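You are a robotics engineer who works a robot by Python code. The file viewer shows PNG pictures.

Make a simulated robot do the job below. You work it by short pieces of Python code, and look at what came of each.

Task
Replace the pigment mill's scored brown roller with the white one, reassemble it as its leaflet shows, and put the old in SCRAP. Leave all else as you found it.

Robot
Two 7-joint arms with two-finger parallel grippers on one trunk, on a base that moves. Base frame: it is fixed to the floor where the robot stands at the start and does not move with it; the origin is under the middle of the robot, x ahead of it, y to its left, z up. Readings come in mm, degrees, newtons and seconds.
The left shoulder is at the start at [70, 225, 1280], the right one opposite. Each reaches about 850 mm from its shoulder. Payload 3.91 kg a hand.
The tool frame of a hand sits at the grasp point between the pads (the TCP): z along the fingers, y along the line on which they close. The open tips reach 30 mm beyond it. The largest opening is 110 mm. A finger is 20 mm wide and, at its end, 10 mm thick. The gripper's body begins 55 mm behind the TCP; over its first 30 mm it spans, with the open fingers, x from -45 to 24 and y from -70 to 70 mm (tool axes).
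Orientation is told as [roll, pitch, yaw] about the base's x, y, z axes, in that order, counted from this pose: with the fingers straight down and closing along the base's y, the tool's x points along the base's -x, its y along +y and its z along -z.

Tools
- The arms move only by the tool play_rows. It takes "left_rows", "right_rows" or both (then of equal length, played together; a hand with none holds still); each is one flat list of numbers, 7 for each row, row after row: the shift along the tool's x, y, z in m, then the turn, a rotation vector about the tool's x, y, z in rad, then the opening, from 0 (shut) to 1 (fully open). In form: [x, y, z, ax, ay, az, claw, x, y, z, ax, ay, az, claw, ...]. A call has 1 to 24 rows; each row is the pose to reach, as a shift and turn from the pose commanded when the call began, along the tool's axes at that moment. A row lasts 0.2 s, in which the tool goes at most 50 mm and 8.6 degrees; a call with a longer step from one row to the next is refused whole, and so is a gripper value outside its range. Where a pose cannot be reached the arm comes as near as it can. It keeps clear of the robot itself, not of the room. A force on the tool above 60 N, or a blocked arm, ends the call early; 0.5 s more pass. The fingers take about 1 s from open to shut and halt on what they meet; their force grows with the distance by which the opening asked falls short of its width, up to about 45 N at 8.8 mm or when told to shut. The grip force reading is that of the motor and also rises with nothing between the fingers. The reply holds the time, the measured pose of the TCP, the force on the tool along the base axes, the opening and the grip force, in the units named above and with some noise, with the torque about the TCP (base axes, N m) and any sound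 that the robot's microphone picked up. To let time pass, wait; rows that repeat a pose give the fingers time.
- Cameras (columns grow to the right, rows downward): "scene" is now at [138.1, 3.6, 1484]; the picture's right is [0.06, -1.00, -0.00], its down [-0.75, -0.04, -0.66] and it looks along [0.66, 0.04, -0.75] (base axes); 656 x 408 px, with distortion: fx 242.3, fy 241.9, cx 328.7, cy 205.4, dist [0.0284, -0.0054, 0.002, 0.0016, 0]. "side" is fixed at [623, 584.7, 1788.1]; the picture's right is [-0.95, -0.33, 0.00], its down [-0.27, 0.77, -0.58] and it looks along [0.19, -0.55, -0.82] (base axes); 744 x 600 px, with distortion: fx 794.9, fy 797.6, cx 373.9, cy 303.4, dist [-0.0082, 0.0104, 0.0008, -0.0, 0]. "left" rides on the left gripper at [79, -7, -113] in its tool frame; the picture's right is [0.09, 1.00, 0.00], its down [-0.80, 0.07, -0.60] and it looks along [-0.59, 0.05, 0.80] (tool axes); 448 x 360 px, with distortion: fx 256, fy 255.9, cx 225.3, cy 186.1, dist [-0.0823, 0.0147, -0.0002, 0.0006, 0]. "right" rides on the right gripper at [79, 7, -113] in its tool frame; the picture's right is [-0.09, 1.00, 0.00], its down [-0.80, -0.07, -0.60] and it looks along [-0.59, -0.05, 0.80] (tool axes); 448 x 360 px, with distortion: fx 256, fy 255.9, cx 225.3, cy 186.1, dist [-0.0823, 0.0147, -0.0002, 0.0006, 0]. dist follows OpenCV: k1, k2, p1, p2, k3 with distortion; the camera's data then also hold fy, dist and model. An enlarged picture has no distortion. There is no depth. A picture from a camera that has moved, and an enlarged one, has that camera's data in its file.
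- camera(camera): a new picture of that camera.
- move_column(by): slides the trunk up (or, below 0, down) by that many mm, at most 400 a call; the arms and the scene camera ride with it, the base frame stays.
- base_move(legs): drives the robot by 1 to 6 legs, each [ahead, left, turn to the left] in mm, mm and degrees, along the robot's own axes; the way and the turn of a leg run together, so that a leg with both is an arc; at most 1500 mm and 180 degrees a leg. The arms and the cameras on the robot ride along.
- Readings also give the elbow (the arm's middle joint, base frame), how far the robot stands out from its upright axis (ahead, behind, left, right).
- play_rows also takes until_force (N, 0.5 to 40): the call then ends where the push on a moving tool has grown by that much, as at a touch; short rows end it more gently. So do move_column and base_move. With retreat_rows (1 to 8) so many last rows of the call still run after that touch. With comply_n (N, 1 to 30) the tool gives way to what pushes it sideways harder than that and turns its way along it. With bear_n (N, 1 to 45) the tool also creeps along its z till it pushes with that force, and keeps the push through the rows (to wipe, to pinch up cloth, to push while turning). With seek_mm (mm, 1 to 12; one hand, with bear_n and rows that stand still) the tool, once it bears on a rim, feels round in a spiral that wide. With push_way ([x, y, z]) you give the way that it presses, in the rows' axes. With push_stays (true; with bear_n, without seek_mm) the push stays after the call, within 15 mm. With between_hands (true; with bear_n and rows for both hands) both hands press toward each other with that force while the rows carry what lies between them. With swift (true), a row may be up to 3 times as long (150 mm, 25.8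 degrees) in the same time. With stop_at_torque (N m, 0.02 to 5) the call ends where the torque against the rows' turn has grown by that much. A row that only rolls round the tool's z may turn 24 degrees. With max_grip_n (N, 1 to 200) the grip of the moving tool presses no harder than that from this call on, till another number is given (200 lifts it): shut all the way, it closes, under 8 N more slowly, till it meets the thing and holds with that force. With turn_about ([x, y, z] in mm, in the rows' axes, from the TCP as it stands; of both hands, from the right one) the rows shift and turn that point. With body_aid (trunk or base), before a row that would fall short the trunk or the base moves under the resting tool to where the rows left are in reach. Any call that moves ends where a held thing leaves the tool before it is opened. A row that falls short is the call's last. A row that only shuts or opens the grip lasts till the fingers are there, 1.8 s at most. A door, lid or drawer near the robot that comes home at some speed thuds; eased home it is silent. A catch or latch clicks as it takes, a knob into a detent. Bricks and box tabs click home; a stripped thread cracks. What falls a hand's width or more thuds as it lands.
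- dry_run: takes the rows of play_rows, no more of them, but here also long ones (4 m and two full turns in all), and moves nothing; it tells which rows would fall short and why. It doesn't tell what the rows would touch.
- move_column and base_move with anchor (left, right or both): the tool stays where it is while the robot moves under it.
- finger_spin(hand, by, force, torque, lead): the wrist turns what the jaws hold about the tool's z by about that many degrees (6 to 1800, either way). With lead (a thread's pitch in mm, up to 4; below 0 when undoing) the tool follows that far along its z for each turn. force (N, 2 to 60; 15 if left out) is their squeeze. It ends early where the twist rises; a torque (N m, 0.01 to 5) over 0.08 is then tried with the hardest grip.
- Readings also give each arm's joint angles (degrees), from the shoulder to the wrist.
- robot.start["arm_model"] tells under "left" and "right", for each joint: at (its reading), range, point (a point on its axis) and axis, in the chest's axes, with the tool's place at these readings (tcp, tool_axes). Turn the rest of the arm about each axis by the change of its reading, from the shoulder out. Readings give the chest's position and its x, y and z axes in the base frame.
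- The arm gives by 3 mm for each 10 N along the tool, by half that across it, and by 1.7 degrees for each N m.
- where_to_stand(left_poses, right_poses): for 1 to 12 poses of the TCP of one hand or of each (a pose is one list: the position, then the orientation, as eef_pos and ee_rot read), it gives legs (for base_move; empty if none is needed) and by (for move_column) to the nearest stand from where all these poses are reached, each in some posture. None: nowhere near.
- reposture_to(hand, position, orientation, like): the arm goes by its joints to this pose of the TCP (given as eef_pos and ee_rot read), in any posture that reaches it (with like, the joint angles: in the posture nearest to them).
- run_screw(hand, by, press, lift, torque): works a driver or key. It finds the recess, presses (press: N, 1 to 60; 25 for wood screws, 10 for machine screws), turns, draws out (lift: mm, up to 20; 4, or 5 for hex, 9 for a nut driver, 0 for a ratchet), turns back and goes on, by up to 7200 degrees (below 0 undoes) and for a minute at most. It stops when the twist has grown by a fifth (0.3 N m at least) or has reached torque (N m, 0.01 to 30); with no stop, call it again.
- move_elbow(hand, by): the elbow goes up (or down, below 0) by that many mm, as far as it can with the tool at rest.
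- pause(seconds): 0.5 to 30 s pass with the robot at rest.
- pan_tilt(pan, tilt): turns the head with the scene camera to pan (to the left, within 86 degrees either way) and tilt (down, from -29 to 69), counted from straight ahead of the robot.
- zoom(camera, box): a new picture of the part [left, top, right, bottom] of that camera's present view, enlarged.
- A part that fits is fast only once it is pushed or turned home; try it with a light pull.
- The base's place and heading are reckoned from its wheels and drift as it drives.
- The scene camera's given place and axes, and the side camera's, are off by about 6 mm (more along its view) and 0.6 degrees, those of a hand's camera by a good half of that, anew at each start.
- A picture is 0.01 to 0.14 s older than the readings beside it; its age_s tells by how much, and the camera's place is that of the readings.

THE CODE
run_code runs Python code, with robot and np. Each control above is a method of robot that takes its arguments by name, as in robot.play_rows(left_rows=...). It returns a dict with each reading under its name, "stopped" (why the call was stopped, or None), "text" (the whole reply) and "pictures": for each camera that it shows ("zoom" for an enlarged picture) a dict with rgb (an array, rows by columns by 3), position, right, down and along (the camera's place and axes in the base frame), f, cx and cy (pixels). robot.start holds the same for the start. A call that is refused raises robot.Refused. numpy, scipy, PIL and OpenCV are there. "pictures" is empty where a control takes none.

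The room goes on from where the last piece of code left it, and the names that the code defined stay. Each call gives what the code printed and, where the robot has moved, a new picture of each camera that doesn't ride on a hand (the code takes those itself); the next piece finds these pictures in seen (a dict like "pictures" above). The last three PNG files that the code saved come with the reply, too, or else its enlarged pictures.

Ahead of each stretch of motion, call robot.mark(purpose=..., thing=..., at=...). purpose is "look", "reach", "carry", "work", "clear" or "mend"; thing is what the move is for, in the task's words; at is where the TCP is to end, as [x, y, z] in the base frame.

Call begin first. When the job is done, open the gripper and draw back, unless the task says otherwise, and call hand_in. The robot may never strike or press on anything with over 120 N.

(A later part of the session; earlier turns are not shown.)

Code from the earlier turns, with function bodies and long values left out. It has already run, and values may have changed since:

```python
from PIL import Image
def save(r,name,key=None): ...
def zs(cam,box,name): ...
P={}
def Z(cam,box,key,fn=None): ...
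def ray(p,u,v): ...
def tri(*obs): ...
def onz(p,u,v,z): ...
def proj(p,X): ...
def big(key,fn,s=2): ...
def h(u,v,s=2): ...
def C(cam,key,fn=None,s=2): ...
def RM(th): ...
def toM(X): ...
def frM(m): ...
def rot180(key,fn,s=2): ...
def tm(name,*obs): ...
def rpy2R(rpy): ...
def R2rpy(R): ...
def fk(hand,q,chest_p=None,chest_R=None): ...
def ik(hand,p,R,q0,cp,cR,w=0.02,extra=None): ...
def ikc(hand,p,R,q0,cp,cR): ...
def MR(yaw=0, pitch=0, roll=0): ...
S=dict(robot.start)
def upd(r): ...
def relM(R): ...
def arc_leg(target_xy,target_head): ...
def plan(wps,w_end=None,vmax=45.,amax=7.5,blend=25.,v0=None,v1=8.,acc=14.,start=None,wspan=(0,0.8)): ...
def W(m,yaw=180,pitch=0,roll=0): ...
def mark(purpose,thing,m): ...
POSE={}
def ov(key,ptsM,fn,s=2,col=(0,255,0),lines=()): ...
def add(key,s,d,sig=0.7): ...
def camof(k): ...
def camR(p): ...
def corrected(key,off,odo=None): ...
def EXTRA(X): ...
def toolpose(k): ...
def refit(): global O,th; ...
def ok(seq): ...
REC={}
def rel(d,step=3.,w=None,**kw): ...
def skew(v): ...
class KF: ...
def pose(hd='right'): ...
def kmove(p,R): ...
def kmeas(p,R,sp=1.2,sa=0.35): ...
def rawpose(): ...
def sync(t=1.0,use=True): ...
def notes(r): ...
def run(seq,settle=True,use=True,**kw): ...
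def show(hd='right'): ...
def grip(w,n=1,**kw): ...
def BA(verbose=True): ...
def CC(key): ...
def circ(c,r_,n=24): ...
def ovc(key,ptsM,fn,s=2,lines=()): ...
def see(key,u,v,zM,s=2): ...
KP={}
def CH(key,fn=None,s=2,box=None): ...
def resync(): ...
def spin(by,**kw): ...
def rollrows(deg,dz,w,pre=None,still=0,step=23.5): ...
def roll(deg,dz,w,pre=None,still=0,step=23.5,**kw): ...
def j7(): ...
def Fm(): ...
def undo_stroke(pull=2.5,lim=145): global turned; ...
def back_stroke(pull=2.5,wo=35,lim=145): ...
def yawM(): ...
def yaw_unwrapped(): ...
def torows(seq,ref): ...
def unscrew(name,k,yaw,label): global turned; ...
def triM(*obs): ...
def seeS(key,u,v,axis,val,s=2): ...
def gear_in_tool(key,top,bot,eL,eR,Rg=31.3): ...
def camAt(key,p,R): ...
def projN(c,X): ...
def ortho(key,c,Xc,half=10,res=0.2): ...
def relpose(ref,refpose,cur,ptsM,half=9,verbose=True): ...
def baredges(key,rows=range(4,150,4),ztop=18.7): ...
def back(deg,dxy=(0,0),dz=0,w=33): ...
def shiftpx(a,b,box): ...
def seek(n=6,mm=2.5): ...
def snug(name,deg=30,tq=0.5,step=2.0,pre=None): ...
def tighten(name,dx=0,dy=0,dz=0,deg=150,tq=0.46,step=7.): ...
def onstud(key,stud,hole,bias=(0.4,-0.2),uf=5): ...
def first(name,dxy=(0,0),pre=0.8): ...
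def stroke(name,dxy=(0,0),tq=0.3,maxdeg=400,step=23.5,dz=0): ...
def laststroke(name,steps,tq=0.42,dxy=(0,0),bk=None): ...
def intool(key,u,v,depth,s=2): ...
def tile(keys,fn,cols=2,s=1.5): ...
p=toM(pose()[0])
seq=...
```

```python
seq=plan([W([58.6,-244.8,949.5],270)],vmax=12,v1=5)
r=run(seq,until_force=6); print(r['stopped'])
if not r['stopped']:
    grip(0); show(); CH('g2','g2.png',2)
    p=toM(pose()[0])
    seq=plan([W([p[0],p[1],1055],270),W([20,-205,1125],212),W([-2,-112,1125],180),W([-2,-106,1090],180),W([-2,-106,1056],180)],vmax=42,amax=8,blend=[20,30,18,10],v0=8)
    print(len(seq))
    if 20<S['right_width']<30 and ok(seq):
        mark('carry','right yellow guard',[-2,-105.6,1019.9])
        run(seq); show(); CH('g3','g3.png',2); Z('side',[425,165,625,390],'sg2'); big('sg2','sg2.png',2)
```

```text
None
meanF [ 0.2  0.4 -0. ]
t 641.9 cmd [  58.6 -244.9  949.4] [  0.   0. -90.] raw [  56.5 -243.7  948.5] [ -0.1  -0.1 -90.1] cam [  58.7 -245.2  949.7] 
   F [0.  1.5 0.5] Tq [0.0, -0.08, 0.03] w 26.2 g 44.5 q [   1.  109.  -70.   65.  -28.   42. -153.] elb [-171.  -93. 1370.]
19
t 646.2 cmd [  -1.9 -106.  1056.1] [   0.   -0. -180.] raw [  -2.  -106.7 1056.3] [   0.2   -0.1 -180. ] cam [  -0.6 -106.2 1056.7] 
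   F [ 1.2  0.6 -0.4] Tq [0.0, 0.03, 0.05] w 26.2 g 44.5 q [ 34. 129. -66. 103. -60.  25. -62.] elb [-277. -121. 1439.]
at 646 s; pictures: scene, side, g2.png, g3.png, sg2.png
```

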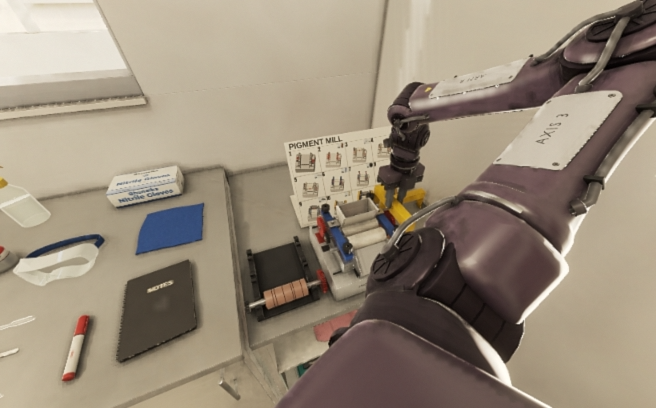

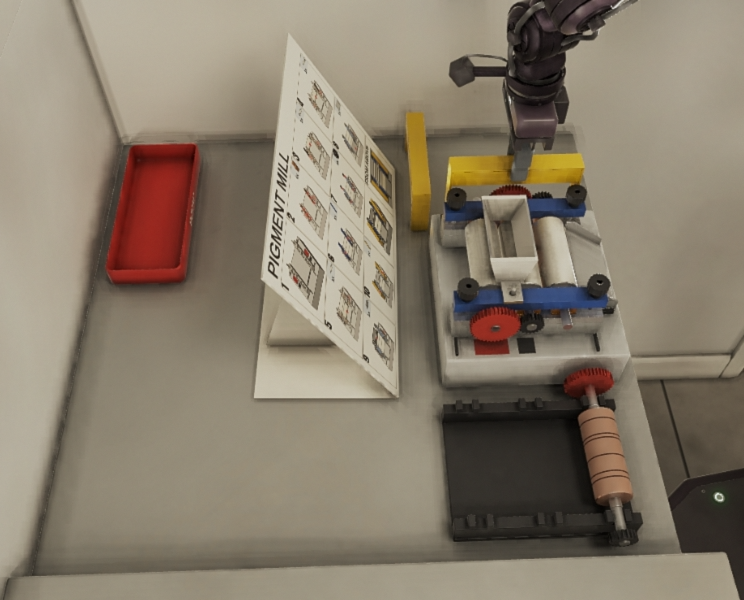

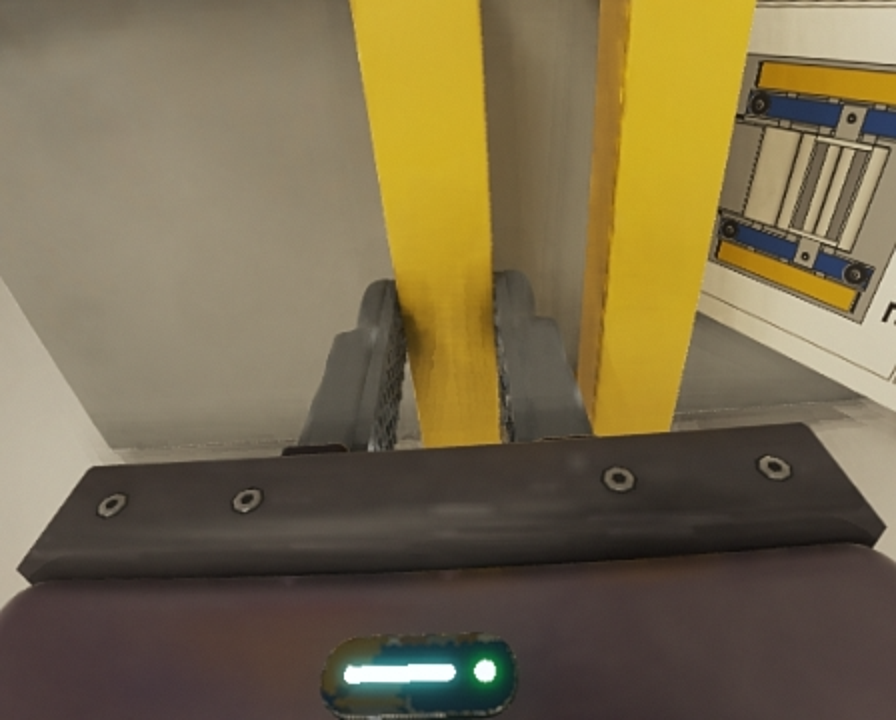

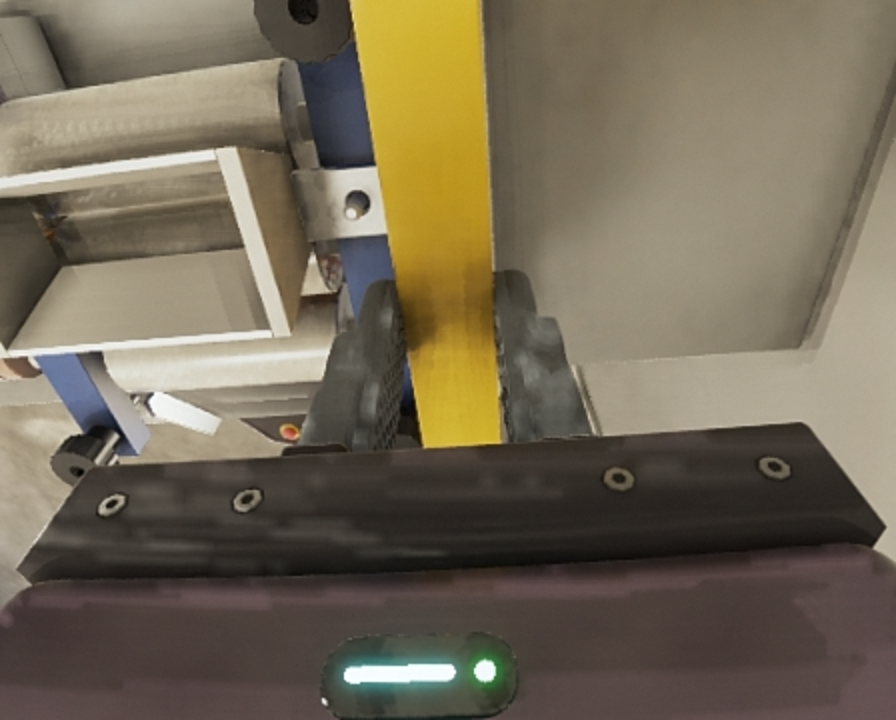

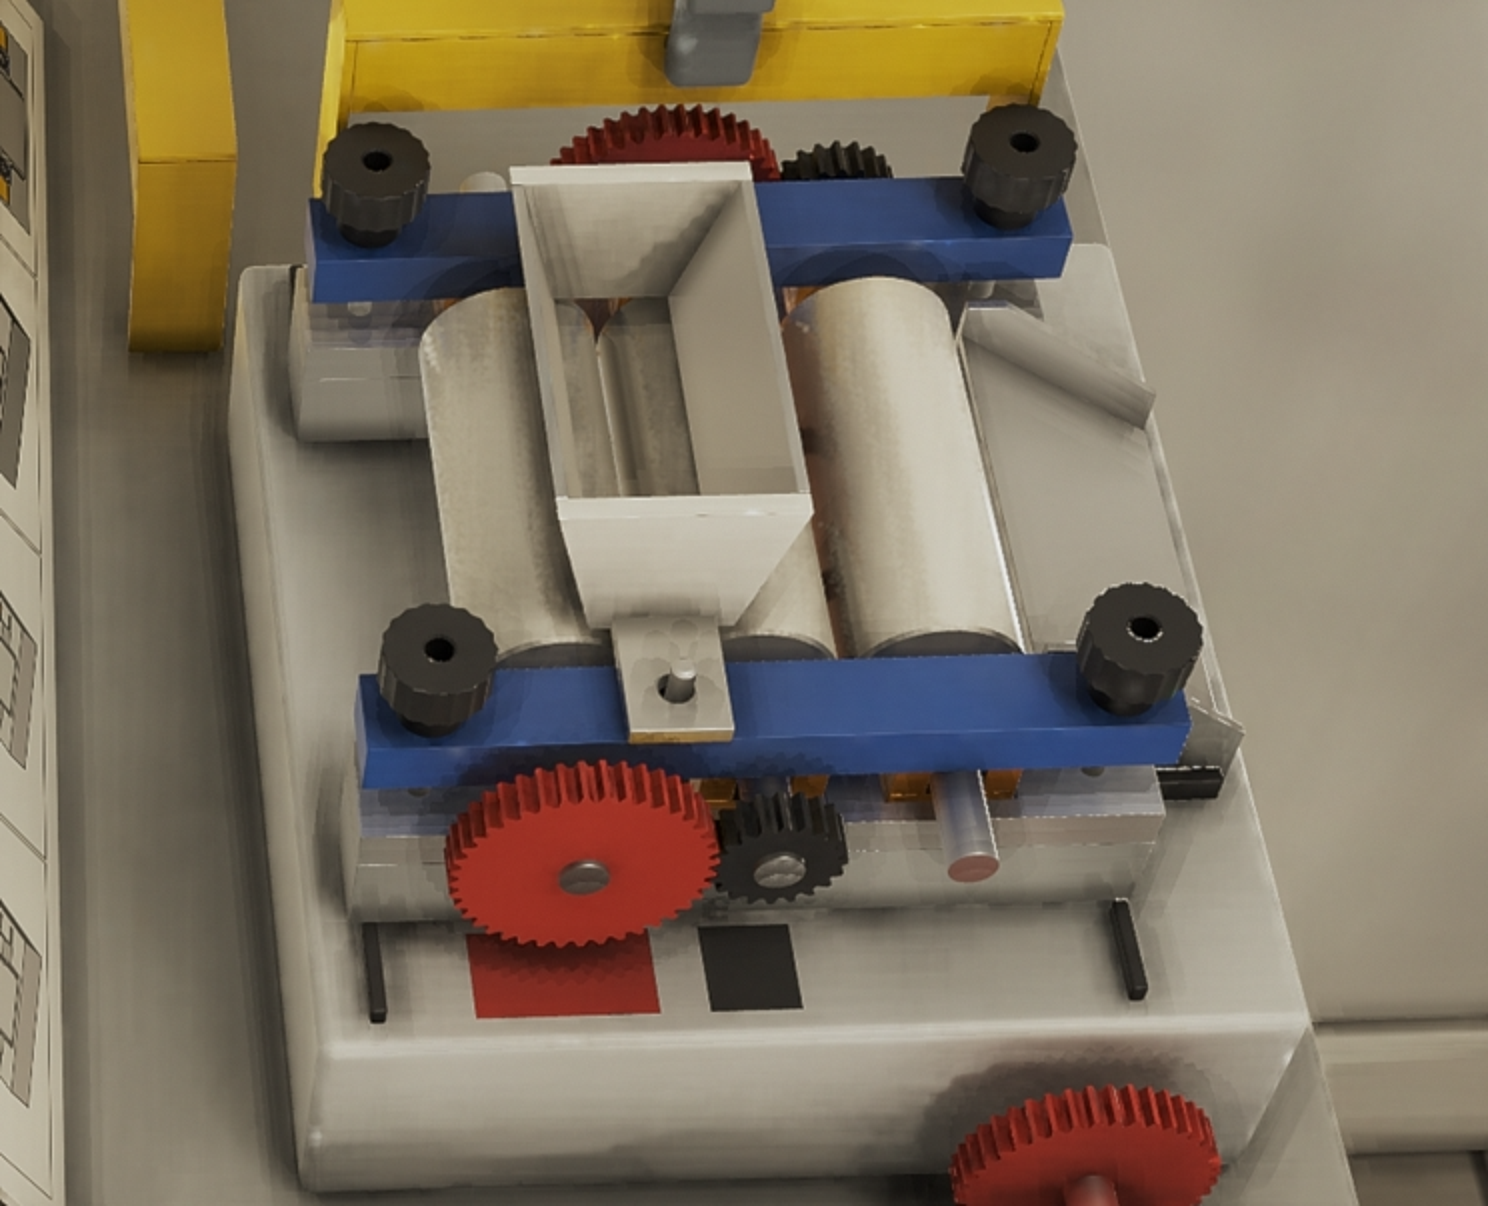

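```python
Z('side',[430,135,600,235],'sg3'); big('sg3','sg3.png',2)
print('home',[seeS('sd1',*q,2,999.3,2).round(1) for q in [(328,63),(1016,44)]])
print('pin now',see('g3',352,212,997.6),'nut',see('g3',305,8,1008.2),'edges',[see('g3',*q,1035.6).round(1) for q in [(351,0),(482,0),(423,447),(500,444)]])
KP['r11']=REC['gR_home']; KP['r10']=REC['gR_home']
big('r11','a.png',2)
```

```text
home [array([  88.5, -117.2,  999.3]), array([ -87.2, -117.3,  999.3])]
pin now [ 21.4 -75.6 997.6] nut [  79.2  -76.3 1008.2] edges [array([  78.8,  -92.9, 1035.6]), array([  76.2, -120.1, 1035.6]), array([ -50.7,  -92.2, 1035.6]), array([ -51.6, -119.1, 1035.6])]
at 646 s; pictures: sg3.png, a.png
```

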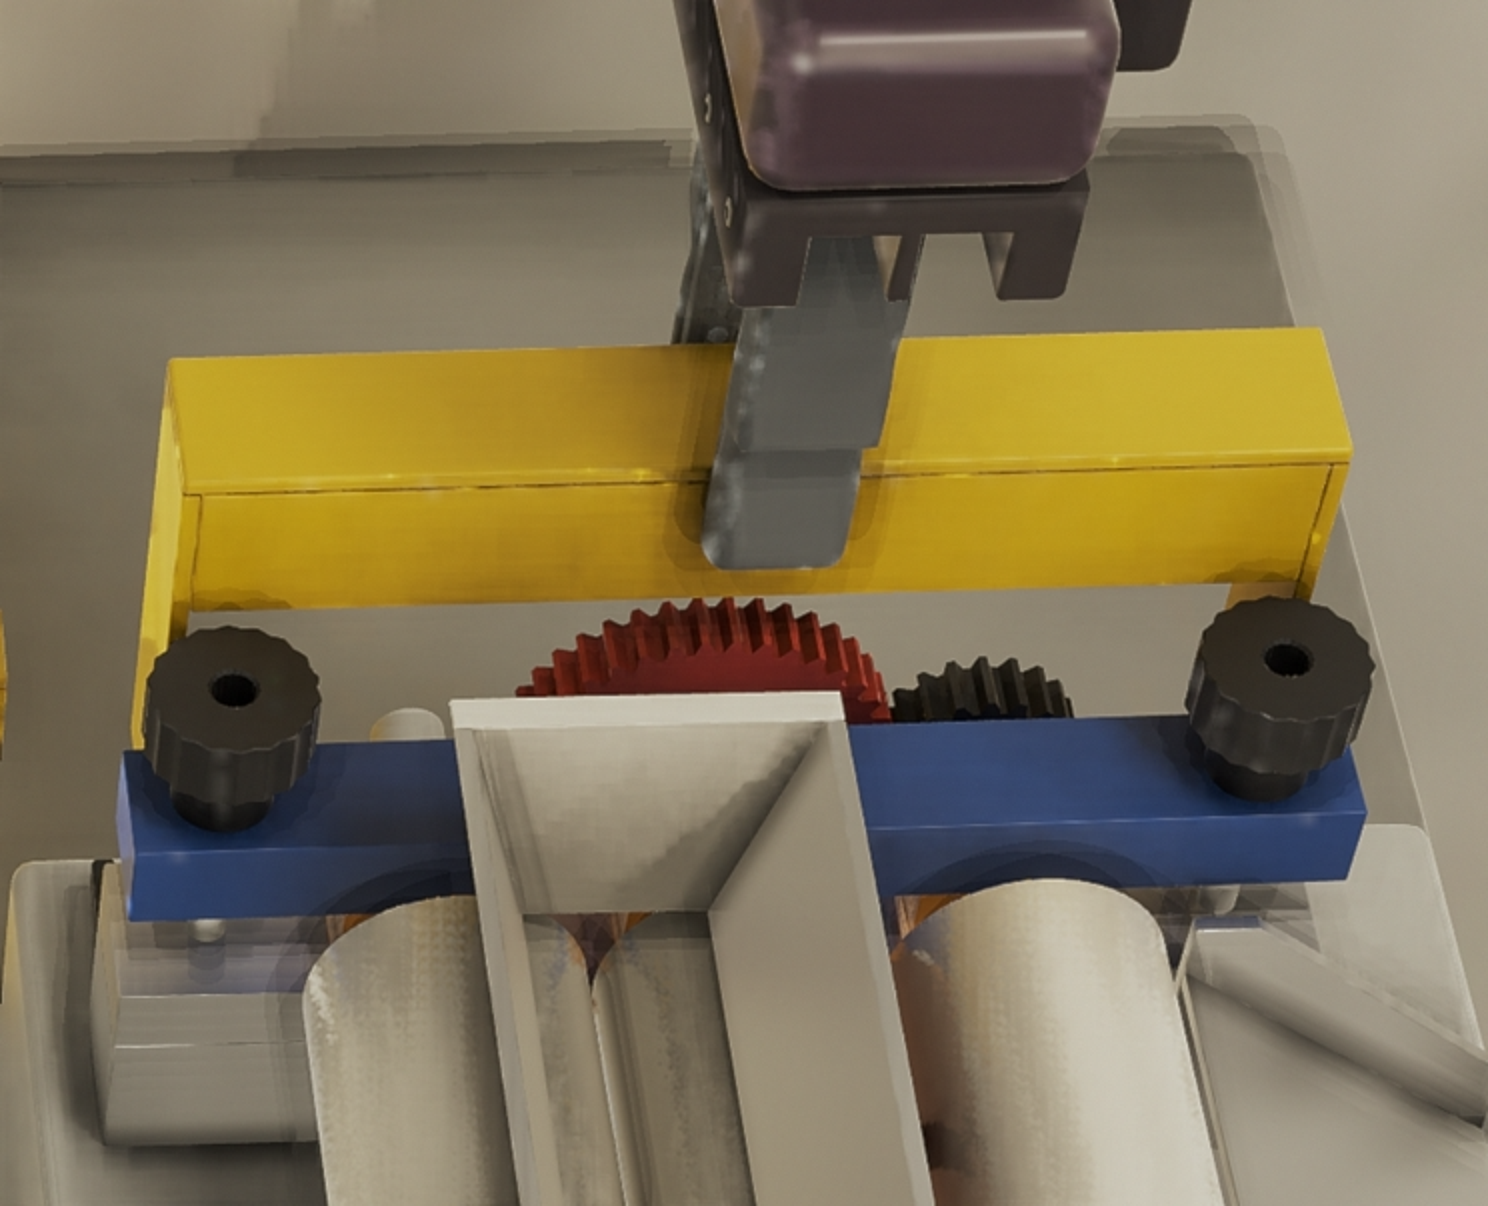

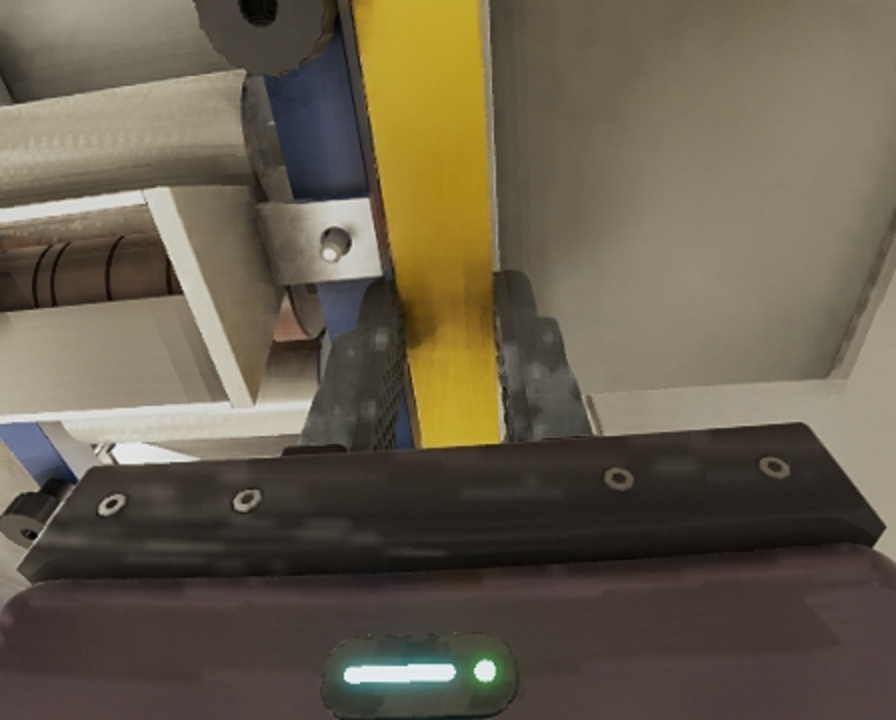

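```python
print('now',[seeS('sg3',*q,2,1035.8,2).round(1) for q in [(170,359),(1322,327)]])
print('ref nut',see('r11',260,8,1008.2),'pin',see('r11',330,254,997.6),'edges',[see('r11',*q,999.3).round(1) for q in [(351,0),(482,0),(423,447),(500,444)]])
print('FL nut ref',see('r11',27,533,1008.2),'now',see('g3',76,469,1008.2))
```

```text
now [array([  88.7, -117.4, 1035.8]), array([ -87.3, -117.7, 1035.8])]
ref nut [  79.1  -75.4 1008.2] pin [ 22.  -75.  997.6] edges [array([ 78.7, -92. , 999.3]), array([  76.1, -119.2,  999.3]), array([-51. , -91.9, 999.3]), array([ -51.7, -118.7,  999.3])]
FL nut ref [ -81.2   77.9 1008.2] now [ -80.    76.4 1008.2]
at 646 s; pictures: none, as the robot has not moved
```

```python
p=toM(pose()[0])
seq=plan([W([p[0],p[1],1030],180)],vmax=9,v1=4); r=run(seq,settle=False,until_force=6)
if not r['stopped']:
    r=rel([0,0,-12],step=1.5,until_force=5,use=False)
show(); print([l for l in r['text'].split('\n') if 'sound' in l or 'click' in l])
CH('g4','g4.png',2); Z('side',[425,165,625,390],'sg4'); big('sg4','sg4.png',2)
print(shiftpx('sd1','sg4',(150,20,190,60)),shiftpx('sd1','sg4',(490,17,525,50)))
```

```text
NOTE ["stopped in row 7 (right hand): the force on the tool changed by as much as was asked; the commanded pose now lies on the row's line, as far along as the tool got"]
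t 649.4 cmd [  -1.9 -106.  1026.4] [  0.   0. 180.] raw [  -2.1 -105.  1026.4] [   0.2   -0.2 -180. ] cam [  -1.9 -105.4 1024.6] 
   F [ 0.7 -0.6  1. ] Tq [-0.08, 0.11, 0.06] w 26.2 g 45.1 q [ 34. 126. -69. 102. -56.  22. -61.] elb [-264. -122. 1424.]
[]
(1.0, -7.0, 0.91) (3.0, -8.6, 0.94)
at 649 s; pictures: scene, side, g4.png, sg4.png
```

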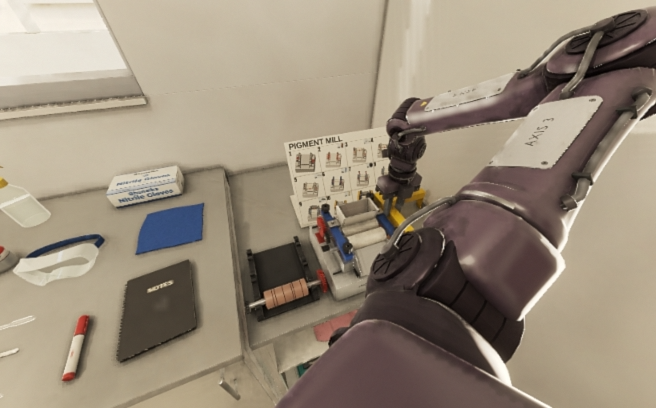

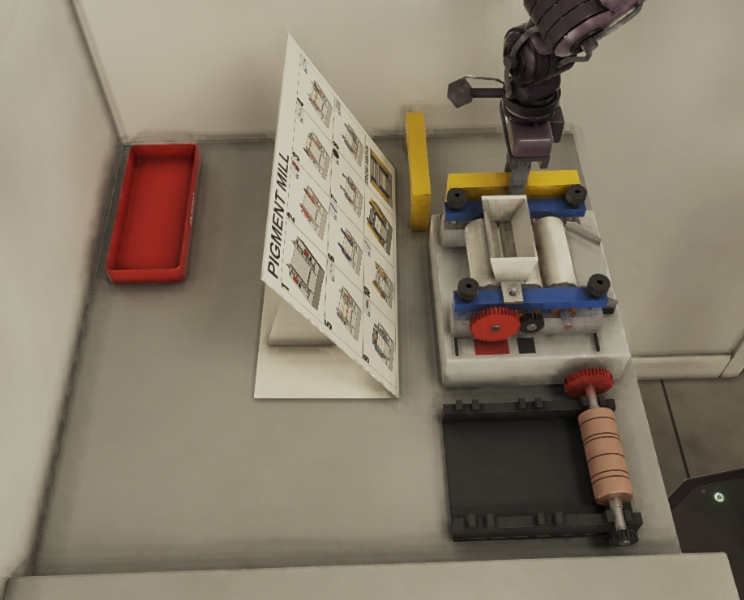

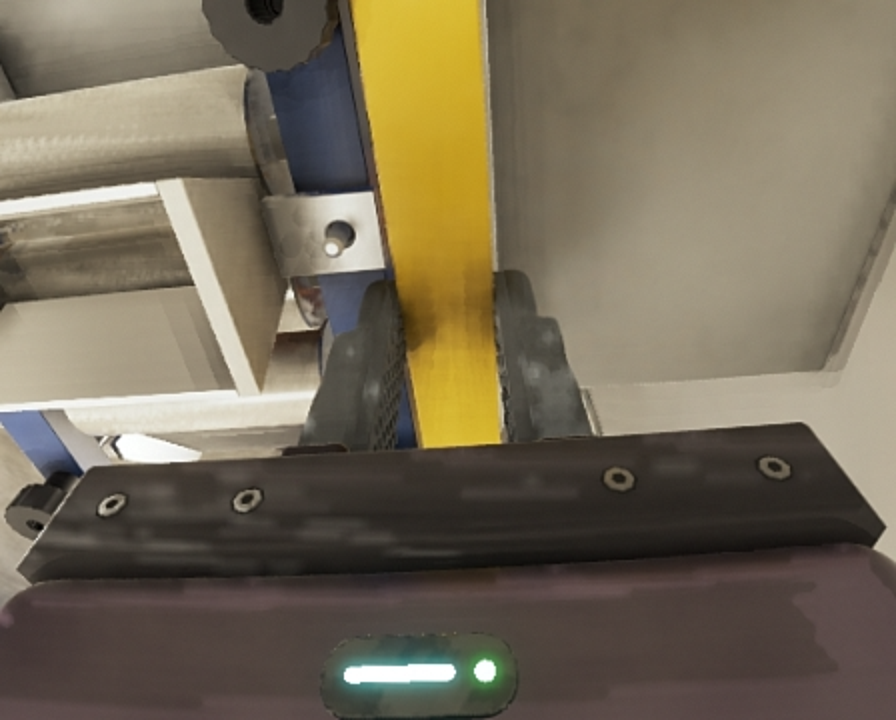

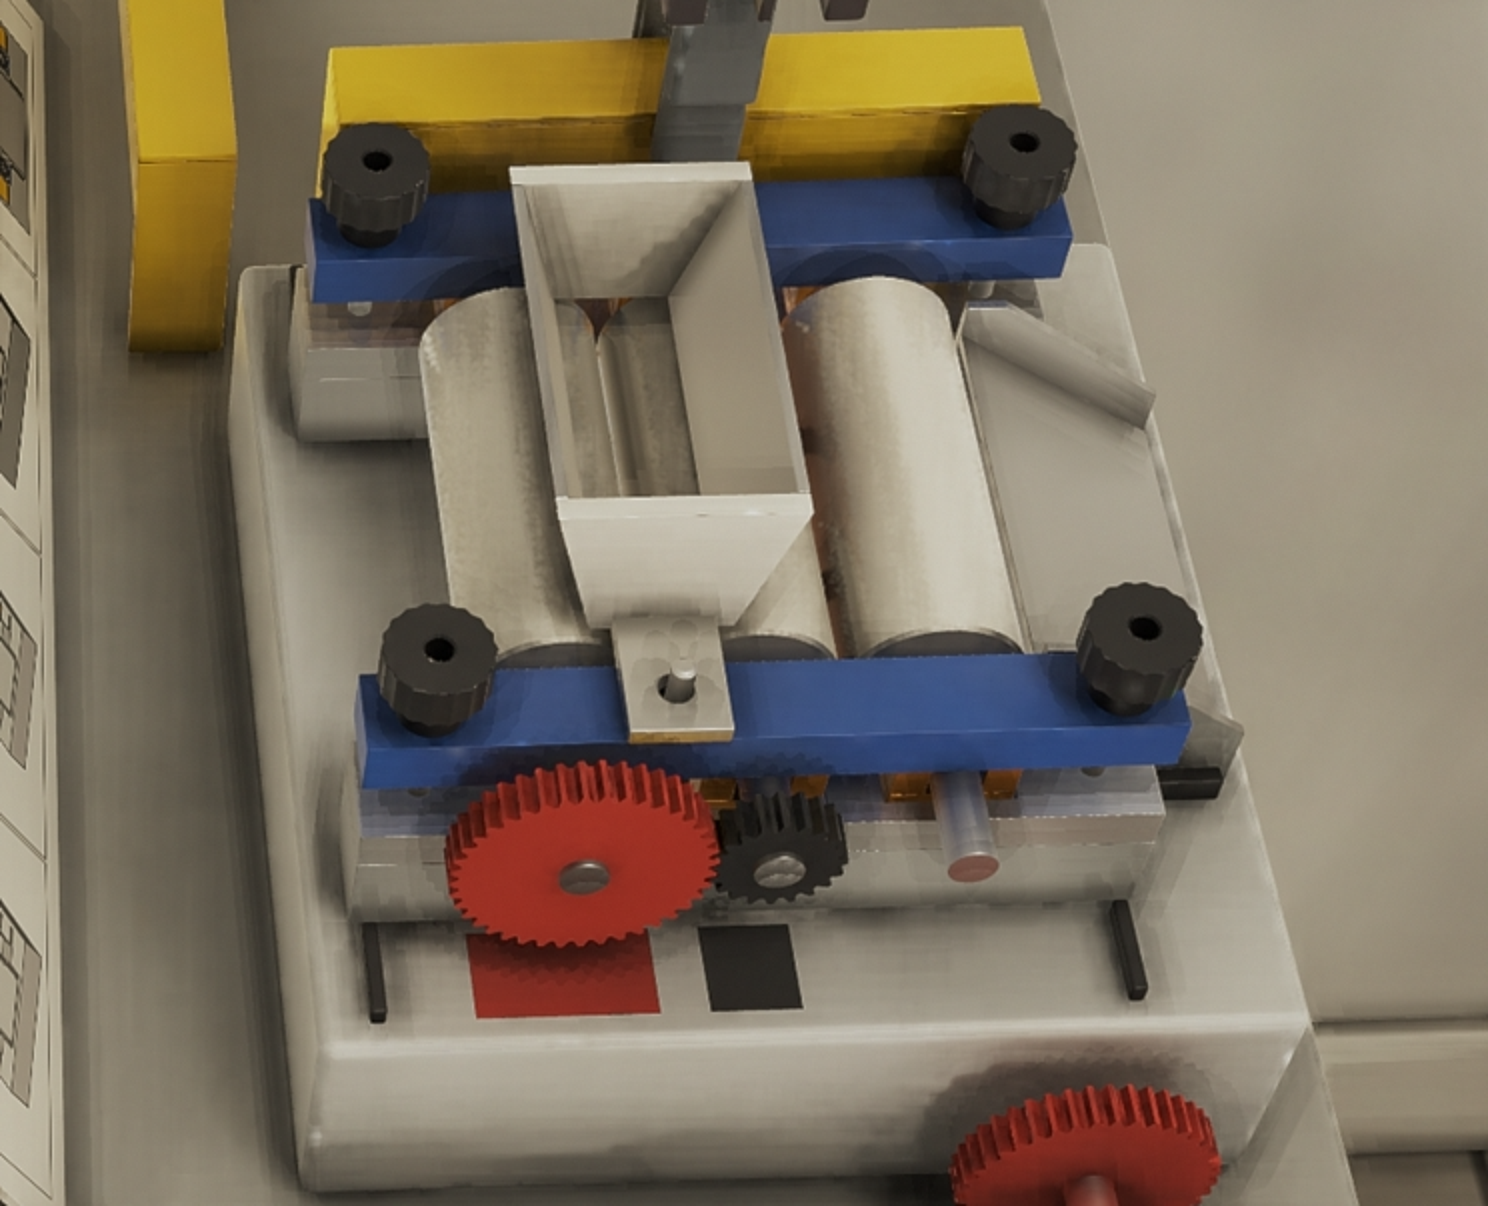

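```python
def snd(r): print([l for l in r['text'].split('\n') if not l.startswith(('left','right_','robot','stands','chest','head','trunk','right joints'))])
p=toM(pose()[0])
seq=[W([p[0]+0.7,p[1],p[2]+0.3],180)+(0,)]+[W([p[0]+0.7,p[1],p[2]-1.0*i],180)+(0,) for i in range(1,10)]
r=run(seq,use=False,until_force=5); snd(r); show()
Z('side',[425,165,625,390],'sg5'); print(shiftpx('sd1','sg5',(150,20,190,60)),shiftpx('sd1','sg5',(490,17,525,50)))
```

```text
NOTE ['heard: snap', "stopped in row 9 (right hand): the force on the tool changed by as much as was asked; the commanded pose now lies on the row's line, as far along as the tool got"]
['t: 651.7', 'heard: snap', "stopped in row 9 (right hand): the force on the tool changed by as much as was asked; the commanded pose now lies on the row's line, as far along as the tool got"]
t 651.7 cmd [  -1.2 -106.  1020.1] [  0.   0. 180.] raw [  -2.2 -105.3 1020.1] [   0.3   -0.1 -180. ] cam [  -1.  -106.3 1020. ] 
   F [-2.3  0.4 -1.1] Tq [-0.0, -0.24, 0.04] w 26.2 g 45.1 q [ 34. 125. -70. 102. -55.  22. -61.] elb [-263. -126. 1424.]
(-0.4, 0.0, 0.94) (-0.2, -0.2, 0.96)
at 652 s; pictures: scene, side, 703_zoom.png
```

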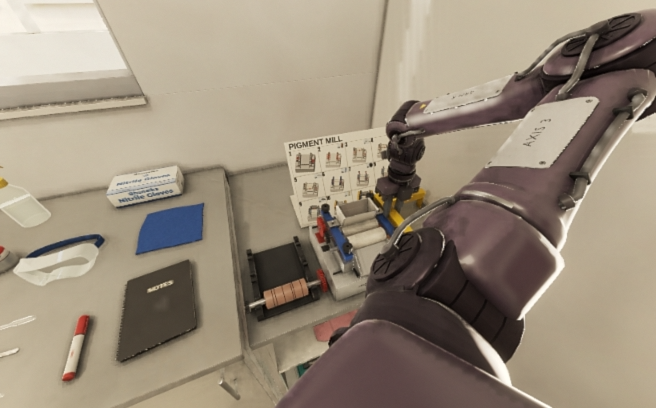

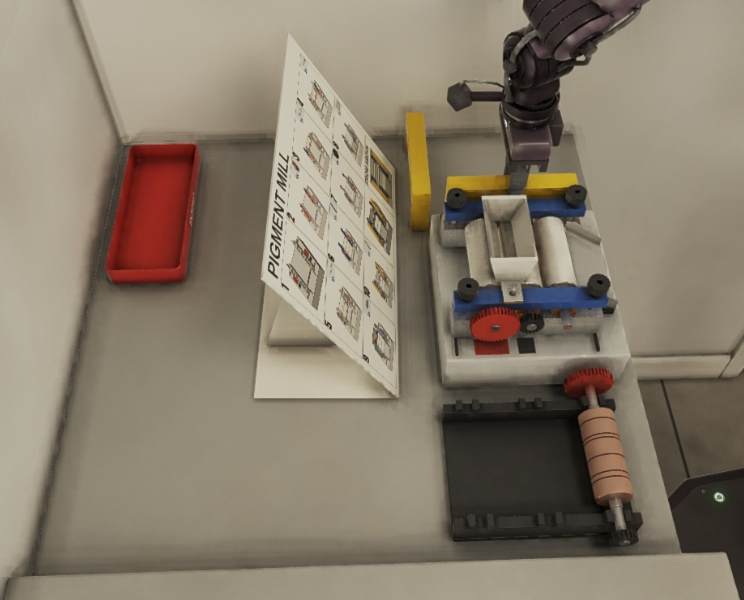

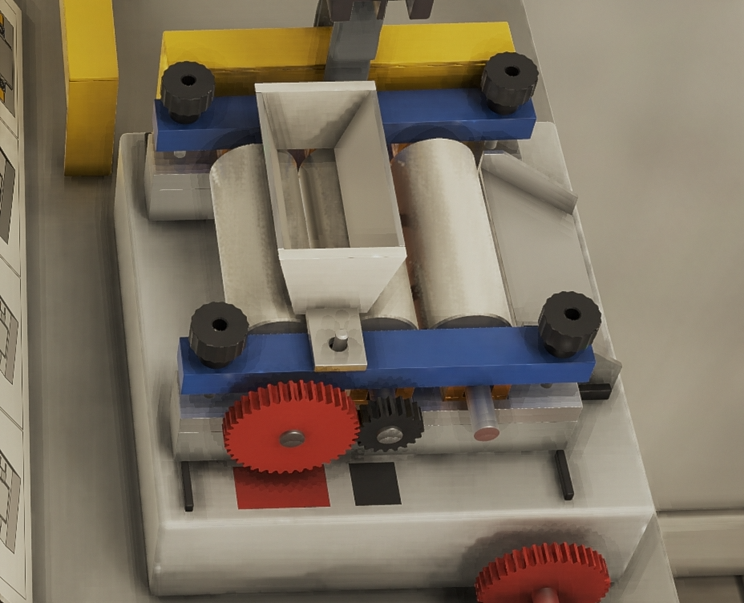

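```python
def pull(mm=0.7):
    p,R=pose(); r=upd(robot.play_rows(right_rows=[0,0,-mm/1000,0,0,0,0]*4)); notes(r); kmove(p-R[:,2]*mm,R); print('pull F',Fm()); return r
mark('work','right yellow guard',[-1.2,-106,1020.8])
r=pull(0.7)
Z('side',[425,165,625,390],'sg6','tmp.png'); print(shiftpx('sd1','sg6',(150,20,190,60)),shiftpx('sd1','sg6',(490,17,525,50)))
```

```text
pull F [-2.7  0.2 -2. ]
(-0.4, 0.0, 0.94) (-0.2, -0.2, 0.96)
at 653 s; pictures: scene, side, tmp.png
```

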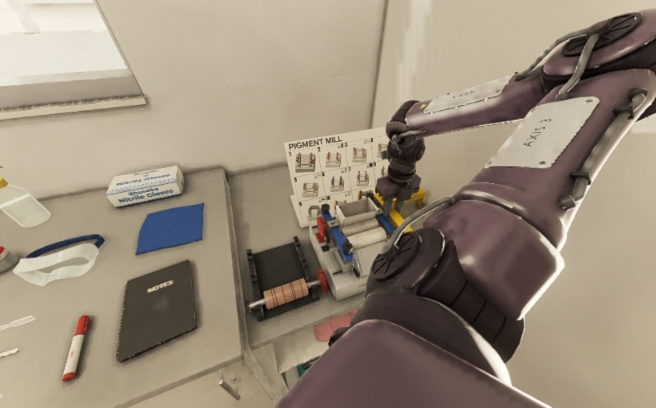

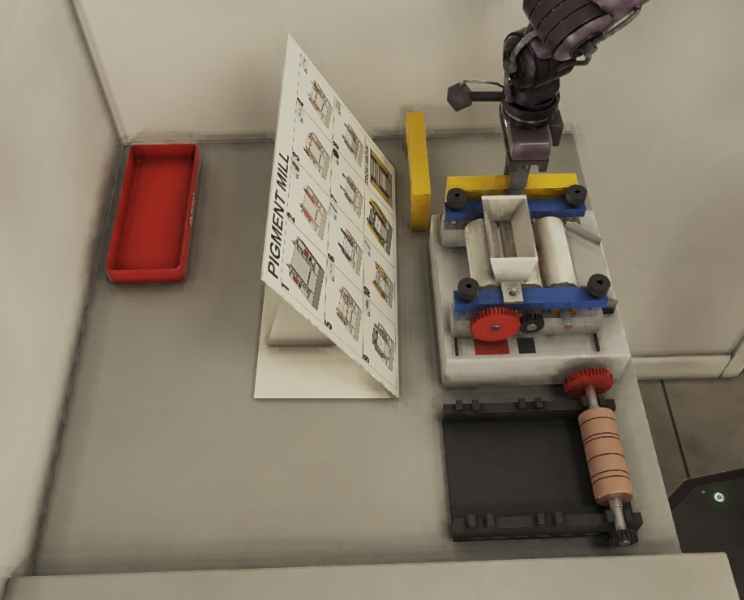

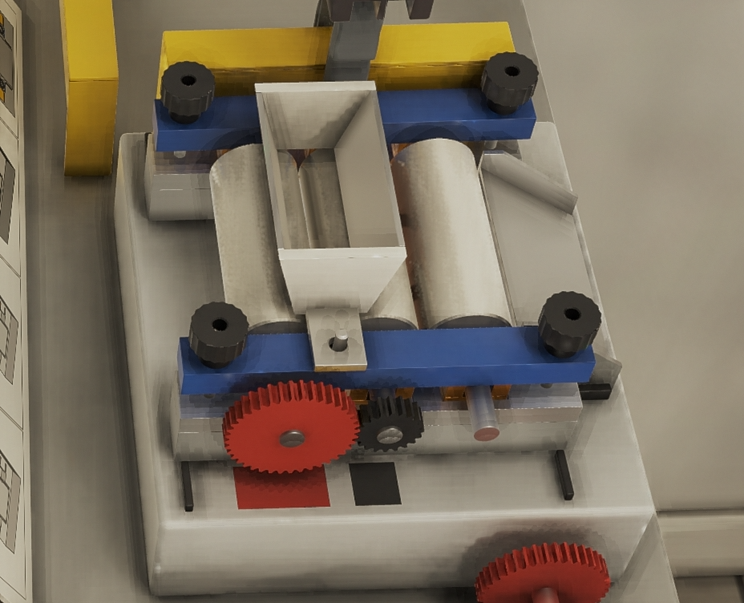

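```python
e=[see('g2',*q,929) for q in [(630,0),(754,0),(596,436),(671,432)]]; print(np.round(e,1)); uL=np.mean([x[0] for x in e])
mark('clear','right yellow guard',[-1.2,-106,1065])
grip(40)
p=toM(pose()[0])
seq=plan([W([p[0],p[1],1070],180),W([uL-10,-235,1060],258),W([uL,-244,1015],270),W([uL,-244,975],270)],w_end=44,vmax=42,amax=8.2,blend=[16,30,12],wspan=(0.3,0.7))
print(len(seq))
if ok(seq):
    mark('reach','left yellow guard',[uL,-244,949.5])
    run(seq); show(); CH('g5','g5.png',2)
```

```text
[[ 103.5 -169.1  929. ]
 [ 130.  -170.5  929. ]
 [ 104.8 -293.7  929. ]
 [ 130.9 -294.3  929. ]]
meanF [-1.7 -0.1 -1.3]
16
t 658.1 cmd [ 117.3 -244.   975.2] [ -0.  -0. -90.] raw [ 116.  -243.   975.2] [ -0.1  -0.2 -90.1] cam [ 118.2 -244.6  975.4] 
   F [0.5 0.1 0.5] Tq [-0.01, 0.0, -0.02] w 43.9 g 0.0 q [ -29.  108.  -45.   50.  -24.   53. -148.] elb [-137.  -70. 1350.]
at 658 s; pictures: scene, side, g5.png
```

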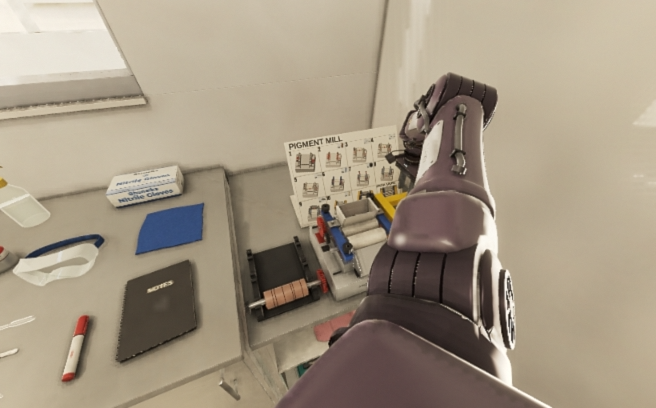

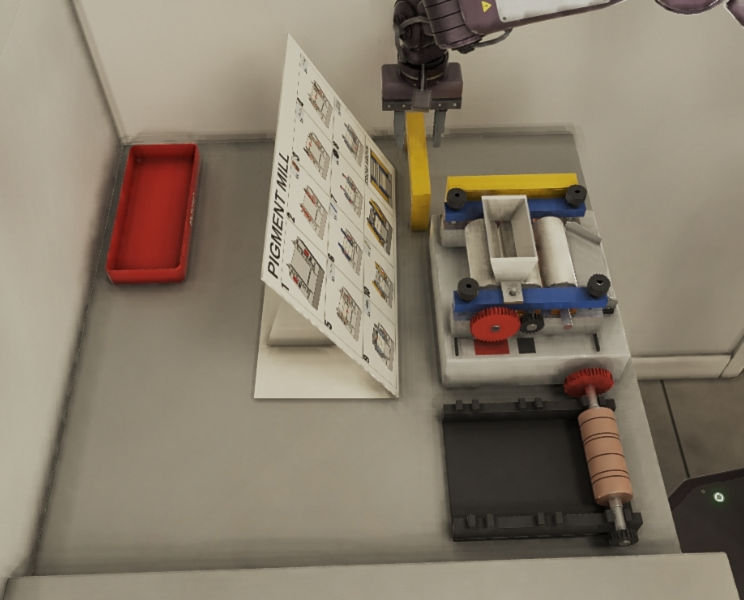

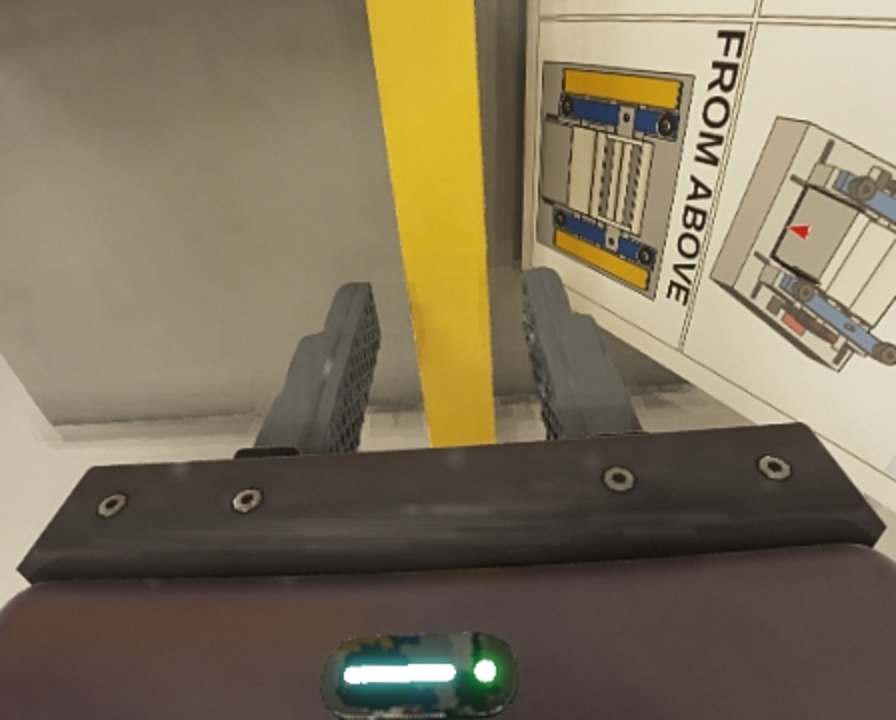

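```python
e=[see('g5',*q,929) for q in [(366,0),(475,0),(431,446),(495,444)]]; uL=np.mean([x[0] for x in e]); print(uL)
seq=plan([W([uL,-244,949.5],270)],vmax=12,v1=5)
r=run(seq,until_force=6); print(r['stopped'])
if not r['stopped']:
    grip(0); show(); CH('g6',None,2)
    p=toM(pose()[0])
    seq=plan([W([p[0],p[1],1070],270),W([70,-175,1162],235),W([-2,70,1162],180),W([-2,107,1150],180),W([-2,105,1095],180),W([-2,105,1056],180)],vmax=44,amax=8,blend=[25,35,18,18,10],v0=8)
    print(len(seq),[tuple(toM(s[0]).round().astype(int).tolist()) for s in seq])
    if 20<S['right_width']<30 and ok(seq):
        mark('carry','left yellow guard',[-2,105,1019.9])
        run(seq); show(); CH('g7','g7.png',2); Z('side',[425,165,625,390],'sg7'); big('sg7','sg7.png',2)
```

```text
116.55040029898848
None
meanF [0.3 0.2 0.1]
t 660.7 cmd [ 116.2 -243.9  949.1] [ -0.1  -0.  -90. ] raw [ 114.9 -243.4  949.4] [ -0.4  -0.2 -90.2] cam [ 116.4 -244.1  948.5] 
   F [-0.2  0.2  0.9] Tq [-0.06, -0.02, 0.01] w 25.9 g 44.5 q [ -38.  105.  -38.   47.  -21.   53. -146.] elb [-136.  -66. 1331.]
20 [(116, -244, 964), (116, -244, 993), (116, -244, 1034), (113, -239, 1073), (103, -225, 1095), (93, -209, 1116), (82, -194, 1137), (72, -175, 1153), (61, -146, 1162), (51, -110, 1162), (41, -75, 1162), (30, -39, 1162), (20, -4, 1162), (9, 32, 1162), (0, 67, 1161), (-2, 104, 1145), (-2, 106, 1110), (-2, 105, 1084), (-2, 105, 1066), (-2, 105, 1056)]
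t 665.9 cmd [  -1.9  105.  1055.7] [   0.   -0. -180.] raw [  -1.5  105.3 1055.6] [   0.2   -0.1 -179.9] cam [  -1.2  104.7 1054.9] 
   F [-0.1  0.  -0.6] Tq [0.01, -0.05, 0.01] w 25.9 g 44.4 q [ 10. 120. -26. 119. -63.  19. -27.] elb [-196.  -84. 1434.]
at 666 s; pictures: scene, side, g7.png, sg7.png
```

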